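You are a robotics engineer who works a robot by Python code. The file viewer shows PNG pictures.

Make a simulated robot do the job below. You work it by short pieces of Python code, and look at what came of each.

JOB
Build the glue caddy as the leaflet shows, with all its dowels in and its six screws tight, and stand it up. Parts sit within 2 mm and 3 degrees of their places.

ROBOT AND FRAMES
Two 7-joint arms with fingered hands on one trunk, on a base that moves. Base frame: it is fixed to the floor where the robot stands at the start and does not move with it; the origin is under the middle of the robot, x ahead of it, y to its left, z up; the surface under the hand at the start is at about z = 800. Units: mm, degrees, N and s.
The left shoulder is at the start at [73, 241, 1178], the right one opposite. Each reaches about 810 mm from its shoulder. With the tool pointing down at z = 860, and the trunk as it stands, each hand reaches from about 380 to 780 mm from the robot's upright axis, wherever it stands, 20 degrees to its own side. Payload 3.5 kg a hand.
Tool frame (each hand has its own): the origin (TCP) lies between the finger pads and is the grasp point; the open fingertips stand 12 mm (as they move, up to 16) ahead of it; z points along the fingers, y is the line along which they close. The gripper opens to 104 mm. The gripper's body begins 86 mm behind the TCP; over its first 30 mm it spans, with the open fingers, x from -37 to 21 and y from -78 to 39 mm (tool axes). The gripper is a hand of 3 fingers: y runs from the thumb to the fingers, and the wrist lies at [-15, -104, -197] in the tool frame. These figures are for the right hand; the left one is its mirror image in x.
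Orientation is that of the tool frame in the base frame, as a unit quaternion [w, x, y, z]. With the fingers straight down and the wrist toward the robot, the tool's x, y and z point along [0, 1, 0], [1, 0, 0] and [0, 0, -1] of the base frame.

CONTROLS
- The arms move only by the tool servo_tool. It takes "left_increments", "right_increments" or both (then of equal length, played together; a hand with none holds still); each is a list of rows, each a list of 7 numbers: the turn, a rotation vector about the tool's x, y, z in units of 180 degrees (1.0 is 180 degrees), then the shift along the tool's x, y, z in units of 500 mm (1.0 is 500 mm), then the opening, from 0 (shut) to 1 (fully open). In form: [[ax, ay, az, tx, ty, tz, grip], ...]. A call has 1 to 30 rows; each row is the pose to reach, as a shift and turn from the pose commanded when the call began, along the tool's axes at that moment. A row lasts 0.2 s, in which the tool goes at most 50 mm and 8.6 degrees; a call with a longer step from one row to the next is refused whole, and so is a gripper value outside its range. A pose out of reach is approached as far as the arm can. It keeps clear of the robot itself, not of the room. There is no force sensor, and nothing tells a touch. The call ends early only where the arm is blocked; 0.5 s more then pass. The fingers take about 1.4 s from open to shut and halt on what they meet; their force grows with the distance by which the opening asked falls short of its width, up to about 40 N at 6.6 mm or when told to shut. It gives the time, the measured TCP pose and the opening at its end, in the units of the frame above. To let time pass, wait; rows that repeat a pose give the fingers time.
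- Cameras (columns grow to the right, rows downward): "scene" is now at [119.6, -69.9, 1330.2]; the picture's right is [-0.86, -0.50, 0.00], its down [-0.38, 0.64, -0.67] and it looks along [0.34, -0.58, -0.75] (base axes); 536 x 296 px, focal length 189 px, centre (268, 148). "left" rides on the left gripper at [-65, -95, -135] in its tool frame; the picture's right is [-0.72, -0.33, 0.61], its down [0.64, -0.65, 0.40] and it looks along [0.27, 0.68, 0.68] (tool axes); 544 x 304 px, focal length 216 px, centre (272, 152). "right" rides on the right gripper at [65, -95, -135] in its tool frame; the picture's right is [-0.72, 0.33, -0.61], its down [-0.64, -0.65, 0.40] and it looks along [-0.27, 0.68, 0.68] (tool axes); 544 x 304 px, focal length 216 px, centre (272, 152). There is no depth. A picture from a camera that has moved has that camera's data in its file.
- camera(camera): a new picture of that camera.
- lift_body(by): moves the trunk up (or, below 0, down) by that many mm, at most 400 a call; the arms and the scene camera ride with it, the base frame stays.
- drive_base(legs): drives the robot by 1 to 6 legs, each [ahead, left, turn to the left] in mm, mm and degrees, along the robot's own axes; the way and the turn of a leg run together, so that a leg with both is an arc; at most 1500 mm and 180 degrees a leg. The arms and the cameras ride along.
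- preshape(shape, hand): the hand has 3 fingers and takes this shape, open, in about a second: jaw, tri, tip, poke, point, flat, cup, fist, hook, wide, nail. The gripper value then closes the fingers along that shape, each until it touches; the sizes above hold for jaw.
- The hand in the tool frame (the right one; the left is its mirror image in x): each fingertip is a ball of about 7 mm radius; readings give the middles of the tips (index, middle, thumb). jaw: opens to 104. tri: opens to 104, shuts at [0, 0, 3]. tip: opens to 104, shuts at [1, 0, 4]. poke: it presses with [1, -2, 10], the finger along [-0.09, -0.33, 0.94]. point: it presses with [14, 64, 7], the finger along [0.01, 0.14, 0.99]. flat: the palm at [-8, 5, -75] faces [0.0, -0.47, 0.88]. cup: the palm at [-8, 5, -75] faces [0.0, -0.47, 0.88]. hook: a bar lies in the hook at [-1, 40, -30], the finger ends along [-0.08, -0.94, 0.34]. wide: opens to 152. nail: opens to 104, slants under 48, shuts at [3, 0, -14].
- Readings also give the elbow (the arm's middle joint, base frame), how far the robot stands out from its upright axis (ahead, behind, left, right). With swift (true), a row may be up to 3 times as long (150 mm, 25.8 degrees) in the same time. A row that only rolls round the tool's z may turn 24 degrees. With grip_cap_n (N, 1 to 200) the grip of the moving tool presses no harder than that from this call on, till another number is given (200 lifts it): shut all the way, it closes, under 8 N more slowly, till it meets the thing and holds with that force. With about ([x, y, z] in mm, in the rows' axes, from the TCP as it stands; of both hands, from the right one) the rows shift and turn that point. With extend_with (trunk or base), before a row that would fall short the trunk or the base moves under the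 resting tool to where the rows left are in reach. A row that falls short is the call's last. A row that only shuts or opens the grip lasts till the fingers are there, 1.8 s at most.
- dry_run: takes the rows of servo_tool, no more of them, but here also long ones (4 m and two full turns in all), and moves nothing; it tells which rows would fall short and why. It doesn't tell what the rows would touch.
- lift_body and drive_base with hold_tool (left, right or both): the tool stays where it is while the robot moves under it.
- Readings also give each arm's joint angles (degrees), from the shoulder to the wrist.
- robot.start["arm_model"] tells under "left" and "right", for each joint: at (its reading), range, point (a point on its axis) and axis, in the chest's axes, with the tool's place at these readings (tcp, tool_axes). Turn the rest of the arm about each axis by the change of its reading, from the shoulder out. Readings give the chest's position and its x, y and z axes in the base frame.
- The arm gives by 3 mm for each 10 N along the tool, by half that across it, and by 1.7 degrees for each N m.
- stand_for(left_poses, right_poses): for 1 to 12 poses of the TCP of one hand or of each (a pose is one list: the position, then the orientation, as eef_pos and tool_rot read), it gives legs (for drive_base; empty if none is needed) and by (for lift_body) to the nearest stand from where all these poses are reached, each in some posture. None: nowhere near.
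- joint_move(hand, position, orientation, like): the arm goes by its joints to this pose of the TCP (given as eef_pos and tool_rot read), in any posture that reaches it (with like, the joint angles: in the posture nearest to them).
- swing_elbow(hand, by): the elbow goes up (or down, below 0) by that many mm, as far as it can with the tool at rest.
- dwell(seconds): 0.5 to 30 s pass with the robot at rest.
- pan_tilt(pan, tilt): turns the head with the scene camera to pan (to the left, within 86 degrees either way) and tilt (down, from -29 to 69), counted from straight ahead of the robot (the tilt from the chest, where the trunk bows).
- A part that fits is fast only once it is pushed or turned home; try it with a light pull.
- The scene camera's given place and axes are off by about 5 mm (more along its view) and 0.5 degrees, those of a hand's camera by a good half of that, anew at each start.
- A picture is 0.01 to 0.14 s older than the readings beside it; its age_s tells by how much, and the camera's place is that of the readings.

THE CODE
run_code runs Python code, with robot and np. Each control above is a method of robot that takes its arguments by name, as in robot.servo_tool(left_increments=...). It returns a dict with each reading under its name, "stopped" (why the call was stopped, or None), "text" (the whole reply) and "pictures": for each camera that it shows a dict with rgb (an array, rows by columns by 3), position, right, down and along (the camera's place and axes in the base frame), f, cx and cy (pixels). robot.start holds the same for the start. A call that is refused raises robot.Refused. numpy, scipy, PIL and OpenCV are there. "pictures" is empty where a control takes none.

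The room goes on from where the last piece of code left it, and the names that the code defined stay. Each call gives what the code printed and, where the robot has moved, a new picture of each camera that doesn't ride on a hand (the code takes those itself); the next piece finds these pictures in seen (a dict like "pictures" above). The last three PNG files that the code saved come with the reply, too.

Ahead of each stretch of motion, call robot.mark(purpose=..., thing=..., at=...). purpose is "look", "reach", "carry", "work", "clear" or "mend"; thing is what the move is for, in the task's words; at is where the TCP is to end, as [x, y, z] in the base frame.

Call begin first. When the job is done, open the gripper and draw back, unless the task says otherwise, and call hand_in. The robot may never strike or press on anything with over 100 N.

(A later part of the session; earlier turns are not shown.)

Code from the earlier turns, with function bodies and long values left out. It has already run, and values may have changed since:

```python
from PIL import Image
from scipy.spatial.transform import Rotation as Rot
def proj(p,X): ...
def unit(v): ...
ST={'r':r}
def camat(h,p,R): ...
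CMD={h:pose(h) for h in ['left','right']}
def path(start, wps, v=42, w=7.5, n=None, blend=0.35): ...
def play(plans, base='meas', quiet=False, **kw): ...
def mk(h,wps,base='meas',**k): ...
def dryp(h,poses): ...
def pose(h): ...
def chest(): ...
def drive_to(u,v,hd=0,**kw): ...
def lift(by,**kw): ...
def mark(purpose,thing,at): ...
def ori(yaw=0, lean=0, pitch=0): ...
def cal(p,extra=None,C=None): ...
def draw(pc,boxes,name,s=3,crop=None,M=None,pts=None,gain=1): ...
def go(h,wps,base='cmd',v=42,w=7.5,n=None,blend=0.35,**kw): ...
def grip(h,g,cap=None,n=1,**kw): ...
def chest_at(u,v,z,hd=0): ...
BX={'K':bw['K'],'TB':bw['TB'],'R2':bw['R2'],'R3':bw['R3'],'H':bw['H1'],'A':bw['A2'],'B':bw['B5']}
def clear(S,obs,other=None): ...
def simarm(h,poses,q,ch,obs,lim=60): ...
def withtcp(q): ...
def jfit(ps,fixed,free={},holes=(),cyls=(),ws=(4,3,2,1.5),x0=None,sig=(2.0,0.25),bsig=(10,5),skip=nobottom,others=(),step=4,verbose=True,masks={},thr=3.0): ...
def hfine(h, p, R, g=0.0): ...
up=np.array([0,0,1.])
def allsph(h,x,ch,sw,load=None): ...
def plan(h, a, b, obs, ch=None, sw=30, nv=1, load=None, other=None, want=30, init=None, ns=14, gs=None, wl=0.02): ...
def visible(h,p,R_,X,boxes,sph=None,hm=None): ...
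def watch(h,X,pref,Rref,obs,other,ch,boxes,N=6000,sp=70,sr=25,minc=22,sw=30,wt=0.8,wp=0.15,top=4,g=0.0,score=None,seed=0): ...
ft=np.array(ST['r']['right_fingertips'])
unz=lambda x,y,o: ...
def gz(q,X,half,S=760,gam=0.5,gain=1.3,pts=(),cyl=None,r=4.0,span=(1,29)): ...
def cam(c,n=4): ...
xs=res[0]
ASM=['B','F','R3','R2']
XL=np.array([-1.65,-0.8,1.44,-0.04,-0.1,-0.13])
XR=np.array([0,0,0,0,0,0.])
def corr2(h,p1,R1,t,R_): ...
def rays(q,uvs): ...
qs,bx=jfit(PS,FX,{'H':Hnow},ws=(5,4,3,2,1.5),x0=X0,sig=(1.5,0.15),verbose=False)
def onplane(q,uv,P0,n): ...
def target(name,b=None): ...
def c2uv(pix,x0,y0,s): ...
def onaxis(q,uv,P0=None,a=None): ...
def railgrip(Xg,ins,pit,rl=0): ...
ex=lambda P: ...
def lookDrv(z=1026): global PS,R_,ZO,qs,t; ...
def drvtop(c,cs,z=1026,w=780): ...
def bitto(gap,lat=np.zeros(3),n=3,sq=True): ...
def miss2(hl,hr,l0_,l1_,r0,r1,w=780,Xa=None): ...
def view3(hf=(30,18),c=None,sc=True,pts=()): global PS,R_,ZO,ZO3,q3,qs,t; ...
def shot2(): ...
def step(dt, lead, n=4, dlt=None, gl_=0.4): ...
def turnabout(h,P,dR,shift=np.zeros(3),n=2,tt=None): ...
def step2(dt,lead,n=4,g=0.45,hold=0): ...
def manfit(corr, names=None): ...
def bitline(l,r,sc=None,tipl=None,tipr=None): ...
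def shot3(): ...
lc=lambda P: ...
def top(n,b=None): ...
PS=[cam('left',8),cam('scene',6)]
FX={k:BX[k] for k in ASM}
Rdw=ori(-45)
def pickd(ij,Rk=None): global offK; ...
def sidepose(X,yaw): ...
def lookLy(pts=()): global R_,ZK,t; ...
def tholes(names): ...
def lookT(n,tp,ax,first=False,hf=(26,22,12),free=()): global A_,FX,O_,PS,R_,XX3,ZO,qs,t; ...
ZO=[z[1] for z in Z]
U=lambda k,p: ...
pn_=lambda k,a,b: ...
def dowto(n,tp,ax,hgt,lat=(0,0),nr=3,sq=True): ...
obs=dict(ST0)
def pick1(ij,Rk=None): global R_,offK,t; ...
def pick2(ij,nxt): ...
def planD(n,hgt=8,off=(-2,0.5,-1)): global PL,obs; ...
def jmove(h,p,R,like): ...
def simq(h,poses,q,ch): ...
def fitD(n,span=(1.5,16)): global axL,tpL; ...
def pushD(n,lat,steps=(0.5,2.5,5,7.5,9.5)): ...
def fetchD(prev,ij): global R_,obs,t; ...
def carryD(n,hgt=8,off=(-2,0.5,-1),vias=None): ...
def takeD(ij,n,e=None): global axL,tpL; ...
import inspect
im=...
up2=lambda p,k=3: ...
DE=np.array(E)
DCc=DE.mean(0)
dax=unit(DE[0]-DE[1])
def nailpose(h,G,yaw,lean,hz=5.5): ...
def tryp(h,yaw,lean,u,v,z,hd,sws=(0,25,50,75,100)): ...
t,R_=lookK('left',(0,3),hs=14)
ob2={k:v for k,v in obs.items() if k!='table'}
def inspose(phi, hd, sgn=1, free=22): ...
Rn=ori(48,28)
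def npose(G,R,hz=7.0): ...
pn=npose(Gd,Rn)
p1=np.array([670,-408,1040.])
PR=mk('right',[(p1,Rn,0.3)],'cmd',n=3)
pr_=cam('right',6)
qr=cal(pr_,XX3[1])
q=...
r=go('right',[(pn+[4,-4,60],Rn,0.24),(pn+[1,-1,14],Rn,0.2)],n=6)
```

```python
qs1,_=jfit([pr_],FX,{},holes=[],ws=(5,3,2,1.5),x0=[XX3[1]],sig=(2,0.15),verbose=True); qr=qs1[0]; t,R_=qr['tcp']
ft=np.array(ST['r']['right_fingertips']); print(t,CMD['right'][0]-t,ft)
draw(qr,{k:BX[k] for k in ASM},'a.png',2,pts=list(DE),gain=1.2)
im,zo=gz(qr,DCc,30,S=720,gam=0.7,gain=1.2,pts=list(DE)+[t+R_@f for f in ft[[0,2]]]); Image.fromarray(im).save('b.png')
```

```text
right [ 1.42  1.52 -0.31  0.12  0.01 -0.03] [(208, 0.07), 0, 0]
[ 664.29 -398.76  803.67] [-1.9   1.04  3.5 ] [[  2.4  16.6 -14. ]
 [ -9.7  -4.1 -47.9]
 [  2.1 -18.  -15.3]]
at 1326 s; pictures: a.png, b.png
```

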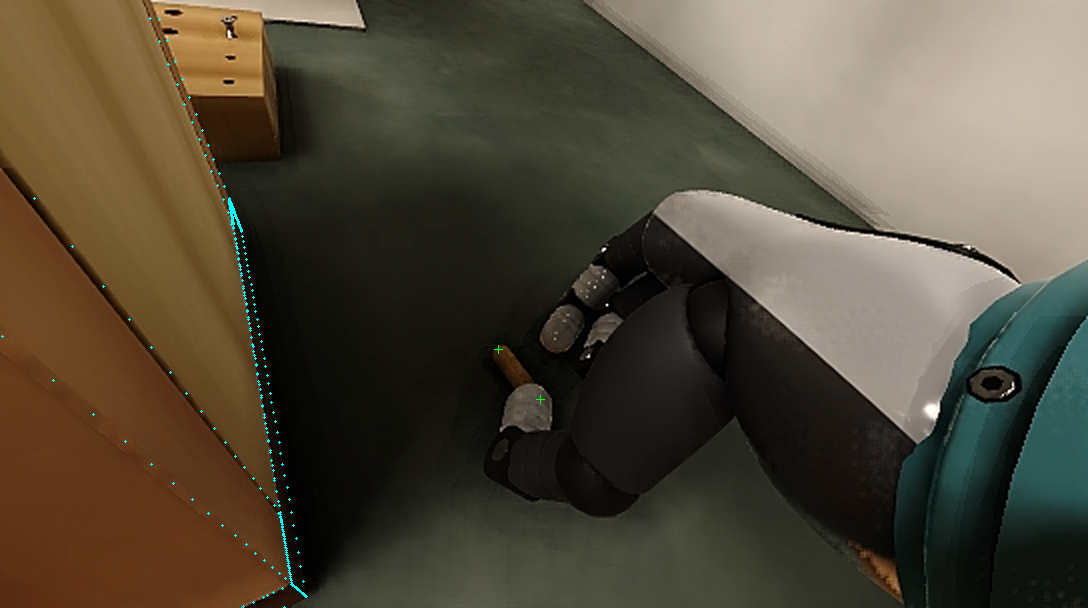

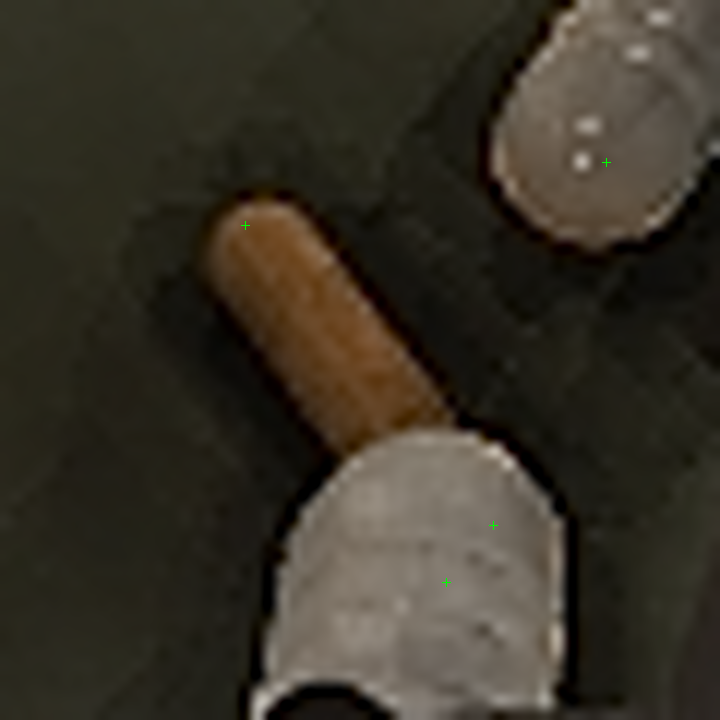

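```python
qr0=cal(pr_,XX3[1])
eL=onplane(qr,unz(zo,252,232) if 0 else proj(qr,DE[0])+np.array([7,7])/12,np.array([0,0,804.2]),up); print(eL,DE[0])
Gd=eL-dax*20.5
fm=(ft[0]+ft[2])/2; print(fm,Gd)
pn=np.array([Gd[0],Gd[1],800.2+6.6])-Rn@fm
pc,Rc=corr2('right',pn,Rn,t,R_); print(pn,pc,CMD['right'][0])
pc=pc-up*2.0
mark('mend','pick up the fallen dowel',pn)
r=go('right',[(pc+up*6,Rc,0.2),(pc,Rc,0.2)],n=3)
pr_=cam('right',10); qs1,_=jfit([pr_],FX,{},holes=[],ws=(5,3,2,1.5),x0=[qr['x']],sig=(2,0.15),verbose=True); qr=qs1[0]; t,R_=qr['tcp']
ft=np.array(ST['r']['right_fingertips']); print(t,CMD['right'][0]-t,ft,[t+R_@f for f in ft[[0,2]]])
im,zo=gz(qr,DCc,30,S=720,gam=0.7,gain=1.4,pts=list(DE)+[Gd]+[t+R_@f for f in ft[[0,2]]]); Image.fromarray(im).save('b.png')
```

```text
[ 658.12 -380.61  804.2 ] [ 657.83 -379.92  804.2 ]
[  2.25  -0.7  -14.65] [ 664.07 -400.22  804.2 ]
[ 660.91 -396.43  792.81] [ 659.01 -395.39  796.31] [ 662.39 -397.72  807.18]
right p [ 661.77 -394.7   793.3 ] z [-0.35  0.32 -0.88] y [0.67 0.74 0.  ] open 20.3 cmd-meas [-2.76 -0.68  1.01] 0.4 q [59.9, 7.0, -25.9, 39.9, 68.0, -73.1, -35.8]
t 1327.5 stopped None
right [ 2.73  0.88 -1.87  0.08  0.03  0.04] [(207, 0.1), 0, 0]
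[ 663.67 -398.4   795.37] [-4.66  3.01 -1.06] [[  2.4  16.6 -14. ]
 [ -9.7  -4.1 -47.9]
 [  3.3 -18.1 -14.6]] [array([ 678.01, -389.09,  808.98]), array([ 654.39, -414.53,  809.7 ])]
at 1328 s; pictures: scene, b.png
```

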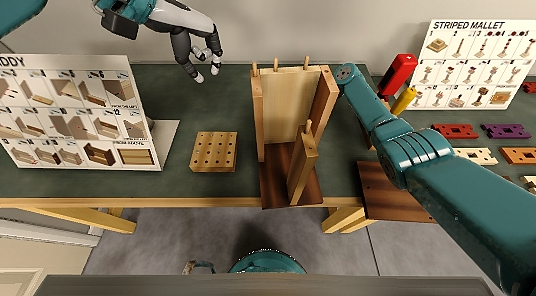

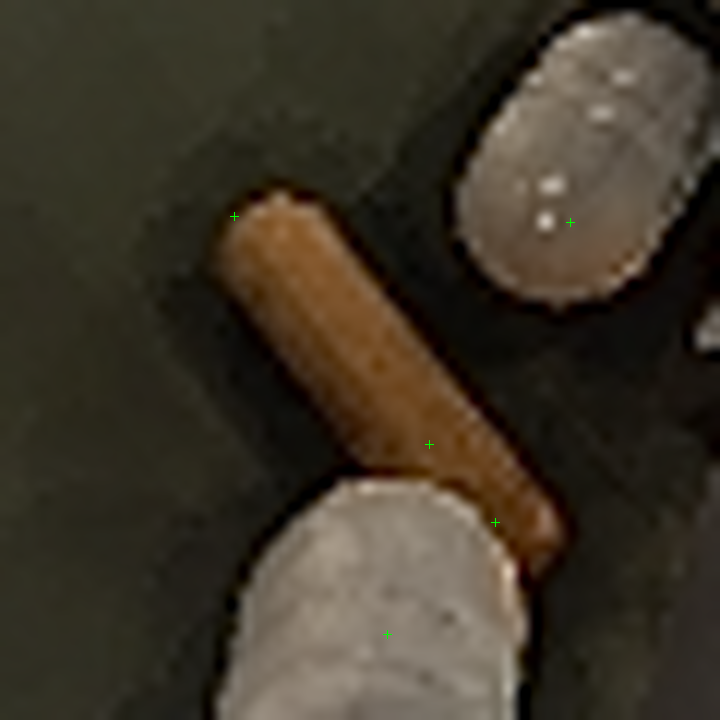

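```python
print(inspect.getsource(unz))
for z in (804.2,806,802.4):
    e=[onplane(qr,unz(zo,*p),np.array([0,0,z]),up) for p in ((262,226),(533,546))]
    dv=unit(e[0]-e[1]); fi=[onplane(qr,unz(zo,*p),t+R_@f,up) for p,f in zip(((560,200),(385,615)),ft[[0,2]])]
    nrm=np.cross(up,dv)
    print(z,np.round(e,1),np.linalg.norm(e[0]-e[1]).round(1),'along from right end',[((f-e[1])@dv).round(1) for f in fi],'across',[((f-e[1])@nrm).round(1) for f in fi],[f[2].round(1) for f in fi])
```

```text
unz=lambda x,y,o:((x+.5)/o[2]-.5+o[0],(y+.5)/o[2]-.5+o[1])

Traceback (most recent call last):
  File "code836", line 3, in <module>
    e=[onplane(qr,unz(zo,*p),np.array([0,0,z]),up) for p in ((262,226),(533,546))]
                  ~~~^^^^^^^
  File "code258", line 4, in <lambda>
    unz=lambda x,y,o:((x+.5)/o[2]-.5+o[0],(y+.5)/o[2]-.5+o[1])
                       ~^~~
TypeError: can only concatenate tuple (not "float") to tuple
at 1328 s; pictures: none, as the robot has not moved
```

```python
for z in (804.2,806,802.4):
    e=[onplane(qr,unz(*p,zo),np.array([0,0,z]),up) for p in ((262,226),(533,546))]
    dv=unit(e[0]-e[1]); fi=[onplane(qr,unz(*p,zo),t+R_@f,up) for p,f in zip(((560,200),(385,615)),ft[[0,2]])]
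    nrm=np.cross(up,dv)
    print(z,np.round(e,1).tolist(),np.linalg.norm(e[0]-e[1]).round(1),'along from right end',[((f-e[1])@dv).round(1) for f in fi],'across',[((f-e[1])@nrm).round(1) for f in fi],[f[2].round(1) for f in fi])
```

```text
804.2 [[659.4, -381.2, 804.2], [667.7, -409.0, 804.2]] 29.0 along from right end [np.float64(17.9), np.float64(-0.5)] across [np.float64(-16.2), np.float64(13.6)] [np.float64(809.0), np.float64(809.7)]
806 [[658.7, -382.4, 806.0], [666.9, -409.8, 806.0]] 28.7 along from right end [np.float64(18.5), np.float64(0.1)] across [np.float64(-17.3), np.float64(12.6)] [np.float64(809.0), np.float64(809.7)]
802.4 [[660.1, -379.9, 802.4], [668.5, -408.1, 802.4]] 29.4 along from right end [np.float64(17.3), np.float64(-1.1)] across [np.float64(-15.2), np.float64(14.7)] [np.float64(809.0), np.float64(809.7)]
at 1328 s; pictures: none, as the robot has not moved
```

```python
pc,Rc=CMD['right']; pc1=pc+dax*2.8
r=play({'right':[(pc1,Rc,0.2),(pc1-up*3.0,Rc,0.2)]},'cmd'); print(ST['r']['right_fingertips'])
pr_=cam('right',10); qr1=cal(pr_,qr['x'])
Image.fromarray(gz(qr1,DCc,30,S=720,gam=0.7,gain=1.4,pts=list(DE))[0]).save('b.png')
```

```text
right p [ 660.41 -392.34  794.9 ] z [-0.35  0.31 -0.88] y [ 0.67  0.74 -0.  ] open 20.7 cmd-meas [-2.21 -0.37 -3.59] 0.22 q [60.1, 6.7, -26.2, 39.7, 67.6, -72.9, -35.3]
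t 1328.4 stopped None
[[2.7, 17.0, -14.3], [-9.7, -4.1, -47.9], [2.9, -18.8, -14.4]]
at 1328 s; pictures: scene, b.png
```

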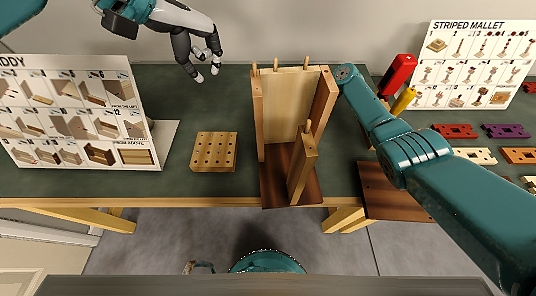

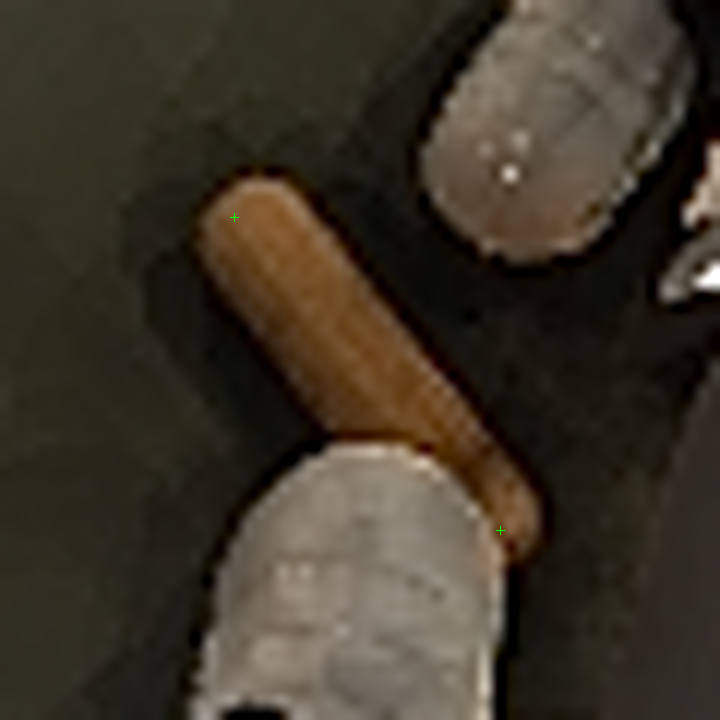

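```python
pc,Rc=CMD['right']
r=grip('right',0.0,cap=5)
r=play({'right':[(pc+up*d,Rc,0) for d in (4,11,19)]},'cmd'); ft=np.array(ST['r']['right_fingertips']); print(ft,r['right_opening'])
pr_=cam('right',10); qr1=cal(pr_,qr['x']); t,R_=pose('right')
Image.fromarray(gz(qr1,t+R_@[8,0,-10],32,S=720,gam=0.7,gain=1.4)[0]).save('b.png')
```

```text
right p [ 661.08 -391.86  792.8 ] z [-0.35  0.31 -0.88] y [ 0.67  0.74 -0.  ] open 11.2 cmd-meas [-2.88 -0.85 -1.49] 0.22 q [60.1, 6.6, -26.2, 39.6, 67.6, -72.8, -35.3]
t 1329.1 stopped None
tips [[4.2, 10.2, -14.3], [-9.7, -4.1, -47.9], [3.0, -13.7, -16.0]]
right p [ 659.74 -391.74  807.2 ] z [-0.35  0.31 -0.88] y [ 0.67  0.74 -0.01] open 3.4 cmd-meas [-1.54 -0.97  3.11] 0.29 q [59.2, 7.8, -26.3, 44.8, 67.1, -74.9, -31.6]
t 1330.2 stopped None
[[  4.3   6.5 -13.7]
 [ -8.9  -4.1 -52.9]
 [  3.2 -11.7 -15.4]] 3.4
at 1330 s; pictures: scene, b.png
```

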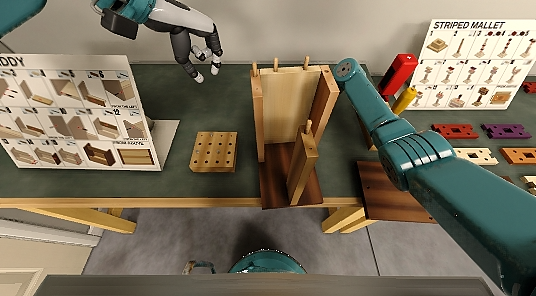

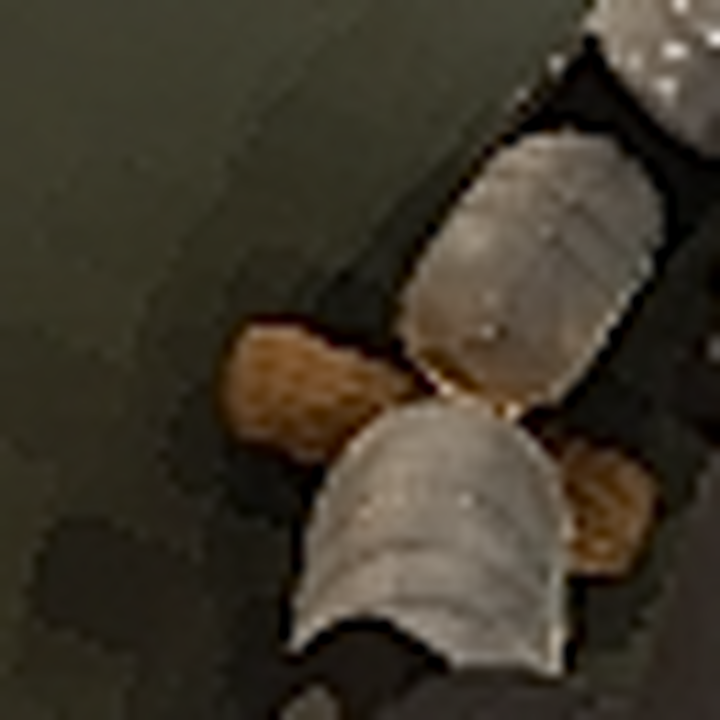

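```python
qn=cal(pr_,XR); print(qn.keys() if hasattr(qn,'keys') else None)
qn=withtcp(pr_,XR) if 0 else qn
print(XR,XL,xs)
```

```text
dict_keys(['position', 'right', 'down', 'along', 'f', 'cx', 'cy', 'age_s', 'rgb', 'name', 'rgbf', 'tool', 'cmd', 'q', 'open', 't', 'chest'])
[0. 0. 0. 0. 0. 0.] [-1.65 -0.8   1.44 -0.04 -0.1  -0.13] [-0.09 -0.52 -1.5  -0.04  0.05  0.2 ]
at 1330 s; pictures: none, as the robot has not moved
```

```python
t,R_=pose('right'); _,zo=gz(qr1,t+R_@[8,0,-10],32,S=720); qn=withtcp(cal(pr_,XR)); tn,Rn_=qn['tcp']
for y0 in (-2.6,-1.5):
    e=[Rn_.T@(onplane(qn,unz(*p,zo),tn+Rn_@[0,y0,0],Rn_[:,1])-tn) for p in ((238,386),(640,518))]
    print(np.round(e,1).tolist(),np.linalg.norm(e[0]-e[1]).round(1),np.degrees(np.arctan2(*(e[0]-e[1])[[2,0]])).round(1))
fi=[Rn_.T@(onplane(qn,unz(*p,zo),tn+Rn_@f,Rn_[:,1])-tn) for p,f in zip(((505,300),(440,530)),ft[[0,2]])]; print(np.round(fi,1))
# scene/left views
print(pose('left')[0])
```

```text
[[14.7, -2.6, -1.0], [-8.8, -2.6, -18.0]] 29.0 35.8
[[14.1, -1.5, 0.6], [-9.7, -1.5, -16.6]] 29.3 35.8
[[  5.5   6.5 -15.5]
 [  3.4 -11.7 -15.6]]
[ 557.98 -196.39 1062.  ]
at 1330 s; pictures: none, as the robot has not moved
```

```python
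tpR=np.array([14.6,-2.3,-0.6]); axR=unit(np.array([np.cos(np.radians(36)),0,np.sin(np.radians(36))]))
pc,Rc=CMD['right']
PR=mk('right',[(pc+[4,-3,25],Rc,0),(np.array([670,-406,900.]),Rc,0),(np.array([660,-408,1035.]),Rc,0)],'cmd',v=35)
q=simarm('right',PR,np.array(ST['r']['right_joint angles']),chest(),ob2)
mark('mend','carry the fallen dowel to its hole',top('cR')+up*25)
r=play({'right':PR},'cmd'); print('short' in r['text'],r['right_fingertips'])
f=np.array(r['right_fingertips']); assert f[0,1]-f[2,1]>16
lift(1286-chest()[0][2]); print(pose('right')[0],pose('left')[0],ST['r']['right_joint angles'])
pr_=cam('right',10); qn=withtcp(cal(pr_,XR)); t,R_=qn['tcp']
Image.fromarray(gz(qn,t+R_@[3,0,-10],32,S=600,gam=0.8,gain=1.1,cyl=(t+R_@tpR,R_@axR))[0]).save('b.png')
```

```text
n 8 err 0.0 jm 19 [ 74.  13. -23.  64.  71. -96.  -7.] sw 26 elbow [ 428. -615. 1073.] {'yellow': (33, 1), 'red': (36, 2), 'F': (27, 0), 'R3': (11, 0)}
right p [ 661.6  -406.49 1034.2 ] z [-0.35  0.31 -0.88] y [ 0.67  0.74 -0.01] open 3.4 cmd-meas [-1.6  -1.51  0.8 ] 0.29 q [74.7, 12.1, -22.6, 62.8, 69.9, -96.6, -7.8]
t 1332.3 stopped None
False [[4.3, 6.5, -13.7], [-8.9, -4.1, -52.9], [3.2, -11.7, -15.4]]
chest [  96.85 -320.13 1285.  ] pitch 4.2 [-379.0, 375.0] stopped None
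[ 661.73 -407.09 1143.2 ] [ 559.5  -195.89 1171.8 ] [75.3, 6.9, -17.9, 47.8, 63.3, -95.8, -16.9]
at 1334 s; pictures: scene, b.png
```

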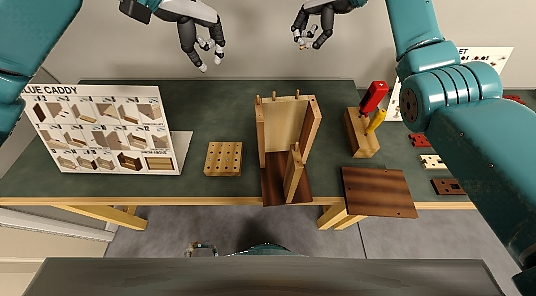

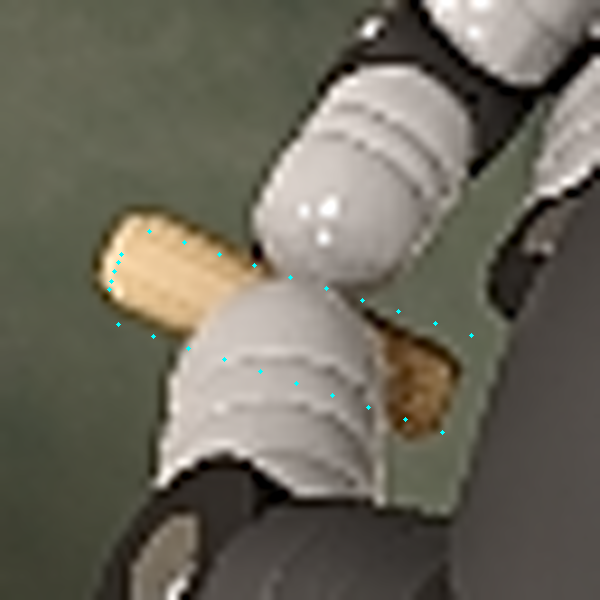

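```python
def dowR(qn,zo,pa,pb,y0=-2.3):
    tn,Rn_=qn['tcp']; e=[Rn_.T@(onplane(qn,unz(*p,zo),tn+Rn_@[0,y0,0],Rn_[:,1])-tn) for p in (pa,pb)]
    print(np.round(e,1).tolist(),np.linalg.norm(e[0]-e[1]).round(1),np.degrees(np.arctan2(*(e[0]-e[1])[[2,0]])).round(1)); return e
_,zo=gz(qn,t+R_@[3,0,-10],32,S=600); e=dowR(qn,zo,(116,252),(438,402))
pr2=cam('right',10); q2=withtcp(cal(pr2,XR)); print(np.abs(q2['rgbf']-qn['rgbf']).mean())
pl_=cam('left',6); ql=withtcp(cal(pl_,XL)); print(proj(ql,t),proj(cal(cam('scene'),xs),t))
```

```text
[[16.6, -2.3, -2.5], [-9.9, -2.3, -14.2]] 29.0 23.8
1.5463847
[276.63  51.64] [301.01  49.43]
at 1334 s; pictures: none, as the robot has not moved
```

```python
pl_=cam('left',12); ql=withtcp(cal(pl_,XL))
tp_,ax2=e[0],unit(e[0]-e[1])
a,zl=gz(ql,t+R_@[3,0,-10],24,S=600,gam=0.9,gain=1.0,cyl=(t+R_@tp_,R_@ax2),pts=[t+R_@f for f in np.array(ST['r']['right_fingertips'])[[0,2]]])
b,zr=gz(q2,t+R_@[3,0,-10],32,S=600,gam=0.8,gain=1.1,cyl=(t+R_@tp_,R_@ax2))
Image.fromarray(np.hstack([a,b])).save('b.png'); print(R_.T@(ql['position']-t))
```

```text
[356.7   31.04   2.66]
at 1334 s; pictures: b.png
```

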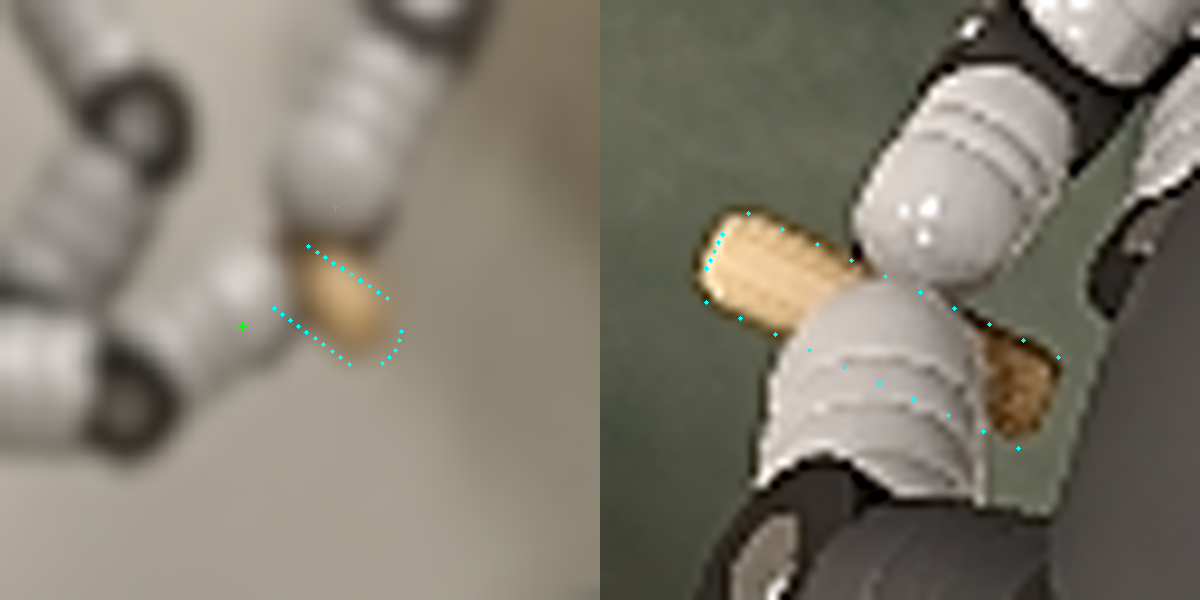

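```python
r=drive_to(-48,-382,0); print(pose('right')[0],pose('left')[0],chest()[0],ST['r']['right_fingertips'])
pr_=cam('right',10); qn=withtcp(cal(pr_,XR)); t,R_=qn['tcp']
im,zo=gz(qn,t+R_@[3,0,-10],32,S=600,gam=0.8,gain=1.1,cyl=(t+R_@tp_,R_@ax2)); Image.fromarray(im).save('b.png')
```

```text
base T (array([ -52.42, -380.2 ,    0.  ]), -0.1999999999999993) stopped None
[ 538.07 -470.46 1143.  ] [ 436.87 -259.93 1171.8 ] [ -25.14 -380.37 1285.  ] [[4.1, 6.7, -14.0], [-8.9, -4.1, -52.9], [3.0, -10.0, -15.2]]
at 1336 s; pictures: scene, b.png
```

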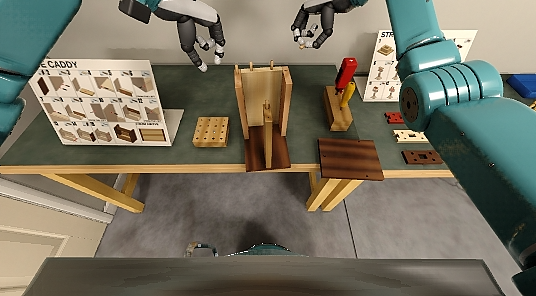

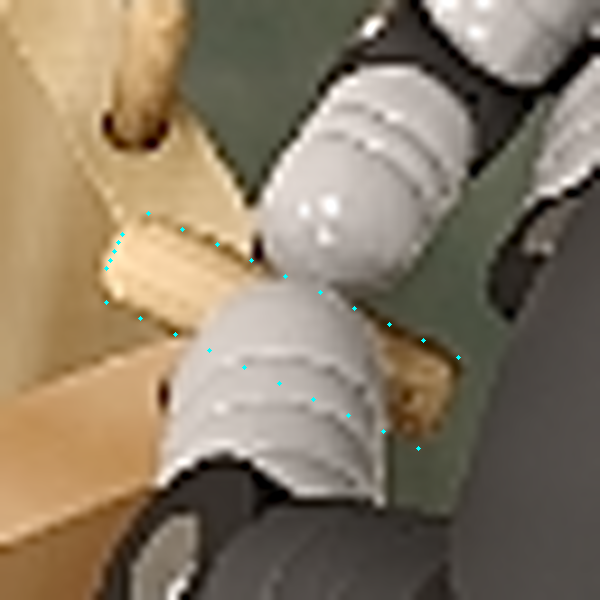

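```python
def hnail(p,R,g=0.0):
    S=[[4,6.5+50*g,-14,7],[4,15+45*g,-18,7.3],[4,24+40*g,-23,8.3],[4.5,30+34*g,-35,8.3],[5,35+26*g,-48,9.3],[7,34+14*g,-62,9.3],[9,32,-77,11],
       [3,-11-50*g,-15,7],[3,-24-45*g,-18,7.5],[3,-37-38*g,-22,9.5],[2,-40-28*g,-38,9],[0,-42-18*g,-54,12],[0,-36,-74,19],
       [-9,-4,-53,8],[-9,15,-48,9],[-9,30,-55,9],[-9,32,-77,11]]
    S=np.array(S,float); return np.vstack([np.c_[p+S[:,:3]@R.T,S[:,3]],hfine('right',p,R)[-13:]])
tpR,axR=tp_.copy(),ax2.copy(); print(tpR,axR)
def insR(hd,hgt):
    zt=np.array([0,0,1.]); b=unit(zt-axR*(zt@axR)); hw=np.array([np.cos(np.radians(hd)),np.sin(np.radians(hd)),0])
    R=np.c_[-up,hw,np.cross(-up,hw)]@np.c_[axR,b,np.cross(axR,b)].T
    return top('cR')+up*hgt-R@tpR,R
q0=np.array(ST['r']['right_joint angles'])
for hd in (-30,-20,-10,0,10):
    p,R=insR(hd,14); PR=mk('right',[(p,R,0)],'cmd',w=7); print(hd,end=''); simarm('right',PR,q0,chest(),obs,lim=40)
    p,R=insR(hd,-4); print('   ',{k:round(v) for k,v in clear(hnail(p,R,0),obs).items() if v<30},{k:round(v) for k,v in clear(hnail(p,R,0.15),obs).items() if v<30},(p+R@[65,-95,-135]).round())
```

```text
[16.65 -2.3  -2.48] [ 0.92 -0.    0.4 ]
-30 n 15 err 0.0 jm 20 [ 55.  15. -59.  98.  -5. -68. -18.] sw 50 elbow [ 235. -675. 1108.] {'F': (33, 14), 'R3': (23, 14), 'H': (34, 14), 'dh': (38, 14)}
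    {'F': 5, 'R3': 5, 'H': 30, 'dfR': -1} {'F': 5, 'R3': 7, 'H': 30, 'dfR': -6} [ 392. -446. 1073.]
-20 n 15 err 0.0 jm 20 [ 51.  17. -52. 101.   3. -58. -31.] sw 46 elbow [ 219. -691. 1093.] {'F': (33, 14), 'R3': (23, 14)}
    {'F': 6, 'R3': 5, 'dfR': 2} {'F': 5, 'R3': 7, 'dfR': -4} [ 396. -475. 1073.]
-10 n 16 err 0.0 jm 20 [ 47.  19. -45. 101.  17. -50. -47.] sw 42 elbow [ 208. -703. 1085.] {'F': (33, 15), 'R3': (24, 15)}
    {'F': 6, 'R3': 5, 'dfR': 6} {'F': 6, 'R3': 7, 'dfR': 2} [ 406. -503. 1073.]
0 n 16 err 0.0 jm 20 [ 46.  21. -40.  99.  36. -46. -67.] sw 40 elbow [ 202. -711. 1083.] {'F': (34, 15), 'R3': (24, 15)}
    {'F': 7, 'R3': 5, 'dfR': 11} {'F': 6, 'R3': 7, 'dfR': 8} [ 420. -528. 1073.]
10 n 16 err 0.0 jm 20 [ 45.  20. -33.  95.  55. -48. -89.] sw 36 elbow [ 201. -708. 1080.] {'F': (34, 15), 'R3': (24, 15)}
    {'F': 8, 'R3': 5, 'dfR': 16} {'F': 8, 'R3': 7, 'dfR': 14} [ 438. -551. 1073.]
at 1336 s; pictures: none, as the robot has not moved
```

```python
pI,RI=insR(5,2); oth=np.vstack([hnail(pI,RI,0),allsph('right',(pI,RI,0),chest(),38)[0][-6:]]); X=top('cR')
camR=pI+RI@[65,-95,-135]; dR_=unit((X-camR)*[1,1,0]); print(dR_)
def sc(c):
    d=X-c['position']; dh=unit(d*[1,1,0]); el=np.degrees(np.arcsin(-d[2]/np.linalg.norm(d)))
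    return 150*abs(dh@dR_)+1.5*max(0,20-el)
bxs={k:obs[k] for k in ('F','R2','H','dfR','dfL','dcL','dh')}
Xs=[X+up*0.5,X+up*7,X+[4,0,1],X+[-4,0,1]]
WL=watch('left',Xs,np.array([520,-330,1130.]),Rdw,obs,oth,chest(),bxs,N=6000,sw=105,score=sc,g=0.2)
```

```text
[ 0.78  0.62 -0.  ]
Traceback (most recent call last):
  File "code847", line 8, in <module>
    WL=watch('left',Xs,np.array([520,-330,1130.]),Rdw,obs,oth,chest(),bxs,N=6000,sw=105,score=sc,g=0.2)
  File "code211", line 26, in watch
    if not visible(h,p_,R_,X,boxes,other)[0].all(): continue
           ~~~~~~~^^^^^^^^^^^^^^^^^^^^^^^
  File "code211", line 7, in visible
    if boxes: ok&=~occl(c['position'],X,boxes)
                   ~~~~^^^^^^^^^^^^^^^^^^^^^^^
  File "code21", line 33, in occl
    for c,R,d in boxes:
        ^^^^^
ValueError: not enough values to unpack (expected 3, got 1)
at 1336 s; pictures: none, as the robot has not moved
```

```python
WL=watch('left',Xs,np.array([520,-330,1130.]),Rdw,obs,oth,chest(),list(bxs.values()),N=6000,sw=105,score=sc,g=0.2)
qL0=np.array(ST['r']['left_joint angles'])
for p,R in WL[:2]: simarm('left',mk('left',[(p,R,0.2)],'cmd'),qL0,chest(),obs)
ok,c=visible('left',CMD['left'][0],Rdw,Xs,list(bxs.values()),oth); print(ok,c['position'],proj(c,np.array(Xs)))
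```

```text
192 tcp [ 658. -407. 1126.] z [ 0.83 -0.23 -0.51] y [ 0.21 -0.71  0.67] cam [ 493. -350. 1097.] dist 112 turn 60
195 tcp [ 659. -390. 1148.] z [ 0.91 -0.11 -0.41] y [ 0.21 -0.72  0.67] cam [ 494. -350. 1100.] dist 112 turn 66
199 tcp [ 654. -394. 1157.] z [ 0.9  -0.27 -0.34] y [ 0.13 -0.58  0.8 ] cam [ 494. -351. 1096.] dist 111 turn 70
199 tcp [ 655. -386. 1152.] z [ 0.9  -0.19 -0.4 ] y [ 0.21 -0.62  0.76] cam [ 490. -350. 1101.] dist 115 turn 67
 n 10 err 0.0 jm 33 [ 63.  11. -56.  66.  21. -10.  -4.] sw 52 elbow [ 261. -105. 1141.] {'F': (45, 9), 'R2': (24, 9), 'H': (48, 8), 'dcL': (32, 9), 'dfL': (28, 6), 'dfR': (33, 9), 'dh': (45, 7)}
 n 10 err 0.0 jm 32 [ 57.   9. -48.  72.  -4. -15.   7.] sw 43 elbow [ 247. -112. 1118.] {'F': (45, 9), 'R2': (26, 9), 'H': (48, 8), 'dcL': (42, 9), 'dfL': (37, 9), 'dfR': (48, 9), 'dh': (44, 7)}
[False False False False] [ 325.32 -237.15 1306.5 ] [[287.5  102.06]
 [285.37  99.95]
 [285.54 102.24]
 [289.15 101.56]]
at 1336 s; pictures: none, as the robot has not moved
```

```python
WL=watch('left',Xs,np.array([590,-240,1060.]),ori(-65,0,15),obs,oth,chest(),list(bxs.values()),N=8000,sw=90,score=sc,g=0.2,wt=3,sp=60,sr=18,minc=25)
for p,R in WL[:3]:
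    simarm('left',mk('left',[(p,R,0.2)],'cmd'),qL0,chest(),obs); print(proj(camat('left',p,R),X))
```

```text
284 tcp [ 641. -349. 1047.] z [ 0.29 -0.23 -0.93] y [ 0.47 -0.82  0.34] cam [ 505. -274. 1132.] dist 182 turn 11
284 tcp [ 645. -343. 1044.] z [ 0.32 -0.16 -0.93] y [ 0.49 -0.81  0.31] cam [ 504. -280. 1129.] dist 176 turn 14
286 tcp [ 639. -345. 1044.] z [ 0.27 -0.24 -0.93] y [ 0.48 -0.81  0.34] cam [ 505. -271. 1131.] dist 184 turn 11
287 tcp [ 643. -339. 1039.] z [ 0.3  -0.13 -0.94] y [ 0.48 -0.84  0.27] cam [ 504. -276. 1128.] dist 179 turn 14
 n 8 err 0.0 jm 30 [ 72.   7. -48.  41.  81. -48. -51.] sw 47 elbow [ 283. -123. 1188.] {'F': (5, 5), 'R2': (6, 5), 'dcL': (-9, 4), 'dfL': (17, 5)}
[353.53  49.19]
 n 8 err 0.0 jm 32 [ 72.   9. -51.  44.  76. -46. -45.] sw 50 elbow [ 282. -118. 1187.] {'F': (6, 5), 'R2': (6, 5), 'dcL': (-10, 4), 'dfL': (21, 5)}
[352.79  30.31]
 n 8 err 0.0 jm 31 [ 72.   8. -47.  41.  81. -48. -50.] sw 46 elbow [ 282. -121. 1187.] {'F': (3, 5), 'R2': (3, 5), 'dcL': (-11, 4), 'dfL': (19, 5)}
[353.7   46.81]
at 1336 s; pictures: none, as the robot has not moved
```

```python
pW,RW=WL[0]
a=(CMD['left'][0],CMD['left'][1],0.2)
V=plan('left',a,(pW,RW,0.2),obs,sw=60,nv=1,want=28,init=[(np.array([625,-300,1130.]),RW,0.2)])
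PL=mk('left',V,'cmd',v=40); n=max(len(PL),16)
PL=mk('left',V,'cmd',n=n); simarm('left',PL,qL0,chest(),obs)
print([round(min(clear(hfine('left',*x),obs).values())) for x in PL])
pI,RI=insR(5,12); PR=mk('right',[(pI+[-8,-8,28],Rot.from_matrix(RI).as_matrix(),0),(pI,RI,0)],'cmd',w=7); print(len(PR))
PR=mk('right',[(pI,RI,0)],'cmd',n=n); simarm('right',PR,q0,chest(),obs)
print([round(min(clear(hnail(*x),obs).values())) for x in PR])
print([round(clear(hfine('left',*x),{},hnail(*y))['other']) for x,y in zip(PL,PR)])
```

```text
via [([627.0, -300.0, 1131.0], 0)] viol 0.0
 n 16 err 0.0 jm 30 [ 72.   7. -47.  41.  81. -48. -51.] sw 46 elbow [ 282. -123. 1188.] {'F': (26, 15), 'R2': (28, 15), 'dcL': (30, 15), 'dfL': (29, 15)}
[96, 83, 68, 56, 49, 45, 38, 38, 46, 54, 56, 55, 47, 41, 31, 28]
17
 n 16 err 0.0 jm 20 [ 45.  21. -37.  97.  46. -46. -78.] sw 39 elbow [ 201. -711. 1081.] {'F': (32, 15), 'R3': (22, 15), 'dfR': (46, 15)}
[80, 76, 72, 68, 64, 59, 54, 49, 44, 39, 34, 28, 24, 19, 15, 14]
[173, 155, 137, 121, 107, 97, 92, 91, 95, 100, 103, 100, 93, 87, 80, 77]
at 1336 s; pictures: none, as the robot has not moved
```

```python
print(dryp('right',PR))
mark('mend','carry the fallen dowel to its hole',pI)
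r=play({'left':PL,'right':PR},'cmd'); print('short' in r['text'],r['right_fingertips'])
def lookI(hf=(26,36),first=False):
    global qs,PS,t,R_,XX3,ZO
    PS=[cam('left',12),cam('right',10),cam('scene',6)]
    qs,_=jfit(PS,FX,{},holes=tholes(['cR']),ws=(5,3,2,1.5),x0=XX3,sig=(2,0.15),verbose=True); XX3=[q['x'] for q in qs]; t,R_=qs[1]['tcp']; X=top('cR')
    print('tip-hole',(t+R_@tpR-X).round(2),'axis',(R_@axR).round(3),'cmd-true',(CMD['right'][0]-t).round(2),ST['r']['right_fingertips'])
    Z=[gz(q,X+up*12,k,S=720,pts=[X],gam=0.8,gain=1.15,cyl=(t+R_@tpR,R_@axR)) for q,k in zip(qs[:2],hf)]; ZO=[z[1] for z in Z]
    Image.fromarray(np.hstack([z[0] for z in Z])).save('a.png')
lookI()
Image.fromarray(np.vstack([draw(q,FX,None,2,gain=1.1) for q in qs[:2]])).save('b.png')
```

```text
every row is in reach
right fingertips at the last pose, as now bent (base frame): [[358.0, -602.0, 1097.0], [326.0, -603.0, 1125.0], [353.0, -619.0, 1098.0]]
None
left p [ 640.56 -347.93 1049.4 ] z [ 0.28 -0.23 -0.93] y [ 0.46 -0.82  0.34] open 19.7 cmd-meas [ 0.02 -0.65 -2.23] 0.39 q [72.0, 6.8, -45.5, 39.9, 80.0, -49.1, -52.2]
right p [ 569.05 -433.24 1095.3 ] z [ 0.91  0.08 -0.4 ] y [-0.09  1.   -0.  ] open 1.0 cmd-meas [ 0.01  0.59 -0.86] 0.26 q [46.9, 22.2, -39.6, 97.1, 45.8, -44.2, -75.4]
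t 1340.0 stopped None
False [[4.0, 6.4, -13.0], [-8.9, -4.1, -52.9], [3.0, -10.0, -15.2]]
left [-0.08 -0.71  1.11  0.17 -0.11 -0.07] [(277, 0.29), (2, 0.15), 0]
right [ 0.33  0.85 -0.05  0.14  0.1   0.09] [(321, 0.14), (2, 0.25), 0]
scene [ 0.93 -2.02 -0.73 -0.07 -0.11 -0.08] [(185, 0.23), 0, 0]
tip-hole [ 2.14 -0.45 14.89] axis [-0. -0. -1.] cmd-true [-2.15  0.41 -2.88] [[4.0, 6.4, -13.0], [-8.9, -4.1, -52.9], [3.0, -10.0, -15.2]]
at 1340 s; pictures: scene, a.png, b.png
```

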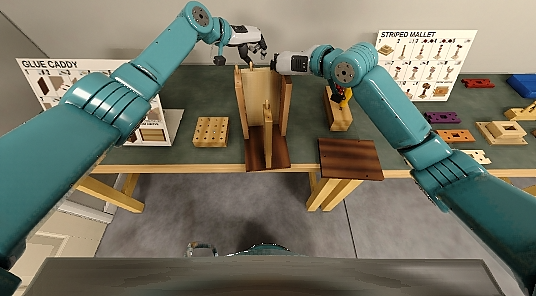

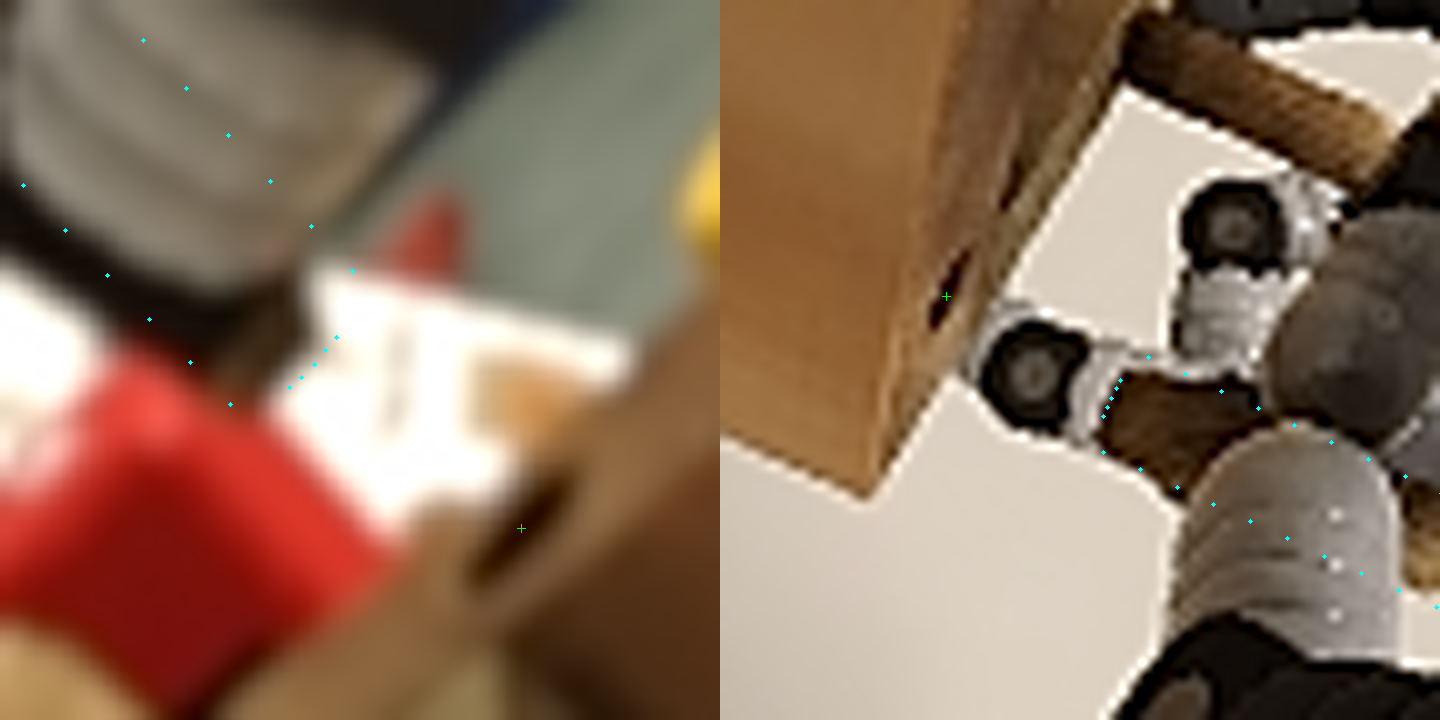

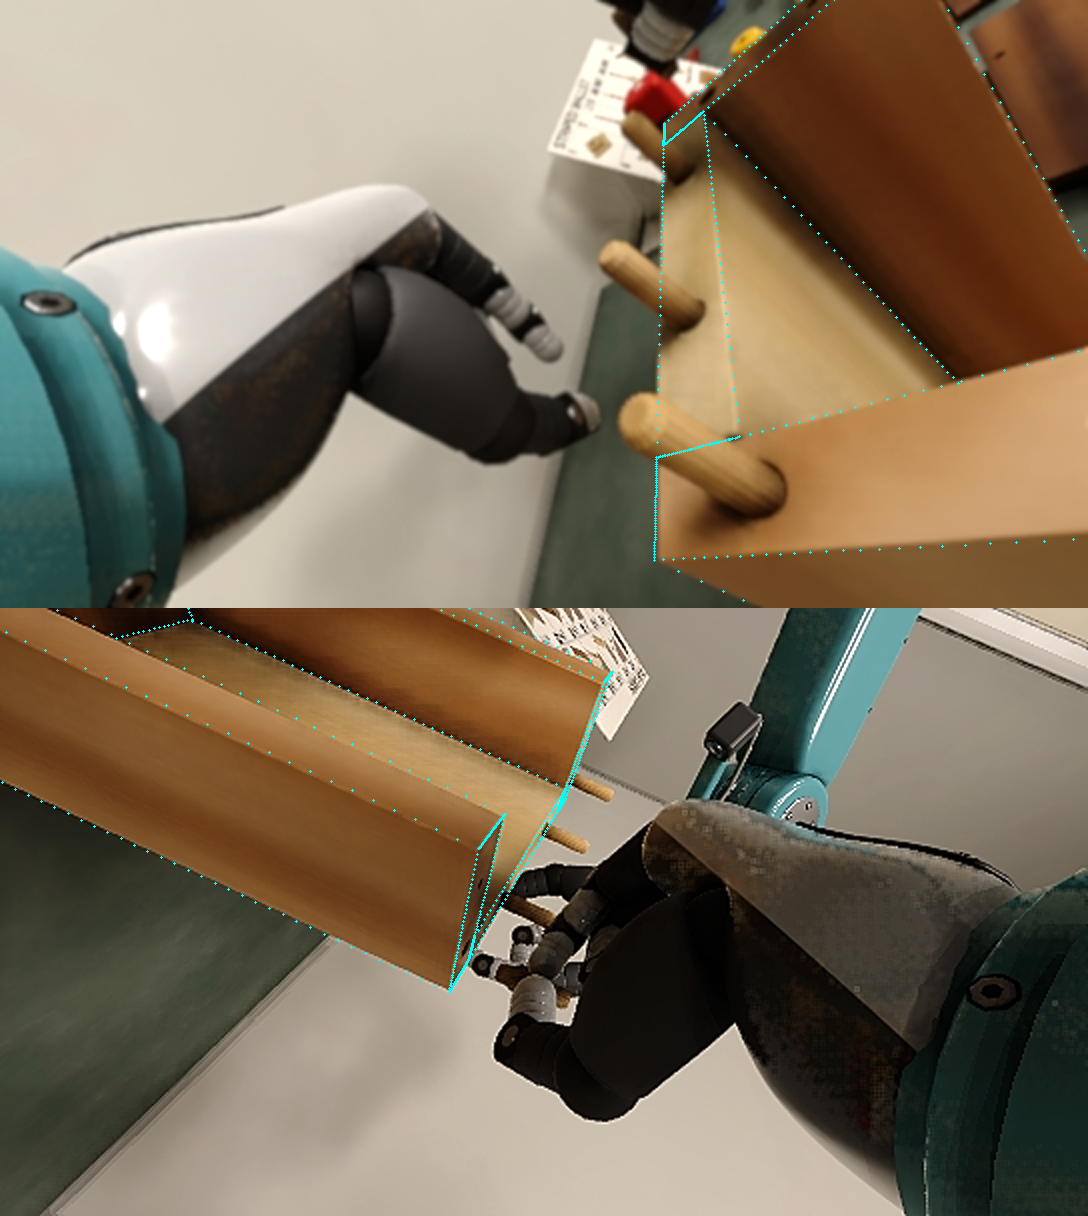

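```python
a,zl=gz(qs[0],t+R_@tpR+up*4,16,S=720,gam=0.55,gain=1.5,cyl=(t+R_@tpR,R_@axR))
b,zr=gz(qs[1],t+R_@(tpR-axR*15),28,S=720,gam=0.55,gain=1.5,cyl=(t+R_@tpR,R_@axR))
Image.fromarray(np.hstack([a,b])).save('a.png')
```

```text
at 1340 s; pictures: a.png
```

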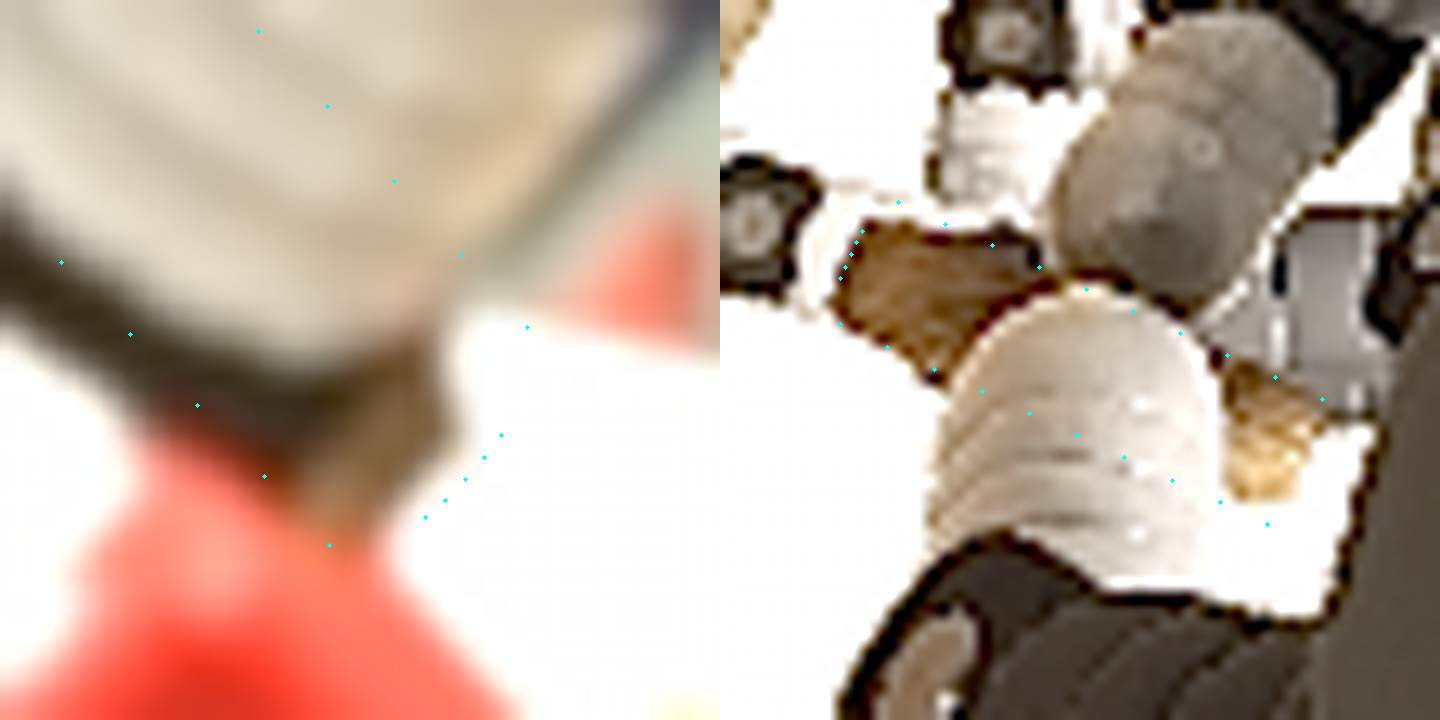

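```python
ray=unit(R_.T@(t+R_@tpR-qs[1]['position'])); lat=unit(np.cross(ray,axR)); lat*=np.sign(lat@(R_.T@qs[1]['down']))
tpR=tpR+ray*0.85+lat*0.4; axR=unit(axR+lat*0.02); print(tpR,axR,(t+R_@tpR-top('cR')).round(2))
def toR(hgt,lat=(0,0),nr=3):
    dR=Rot.align_vectors([-up],[R_@axR])[0].as_matrix(); R1=dR@R_; p1=top('cR')+[lat[0],lat[1],hgt]-R1@tpR
    pc,Rc=corr2('right',p1,R1,t,R_); go('right',[(pc,Rc,0.0)],n=nr,quiet=True)
toR(3.5); lookI(hf=(22,28))
```

```text
[16.33 -2.16 -1.61] [ 0.91 -0.02  0.41] [ 3.05 -0.23 14.84]
left [-0.1  -0.65  1.01  0.13 -0.11 -0.02] [(282, 0.3), (2, 0.04), 0]
right [2.79 1.62 0.8  0.18 0.04 0.03] [(292, 0.12), 0, 0]
scene [ 0.79 -2.06 -0.49 -0.07 -0.1  -0.05] [(184, 0.22), 0, 0]
tip-hole [0.41 0.06 4.21] axis [ 0. -0. -1.] cmd-true [-2.52  0.34 -3.6 ] [[4.0, 6.4, -13.0], [-8.9, -4.1, -52.9], [3.0, -10.0, -15.2]]
at 1341 s; pictures: scene, a.png
```

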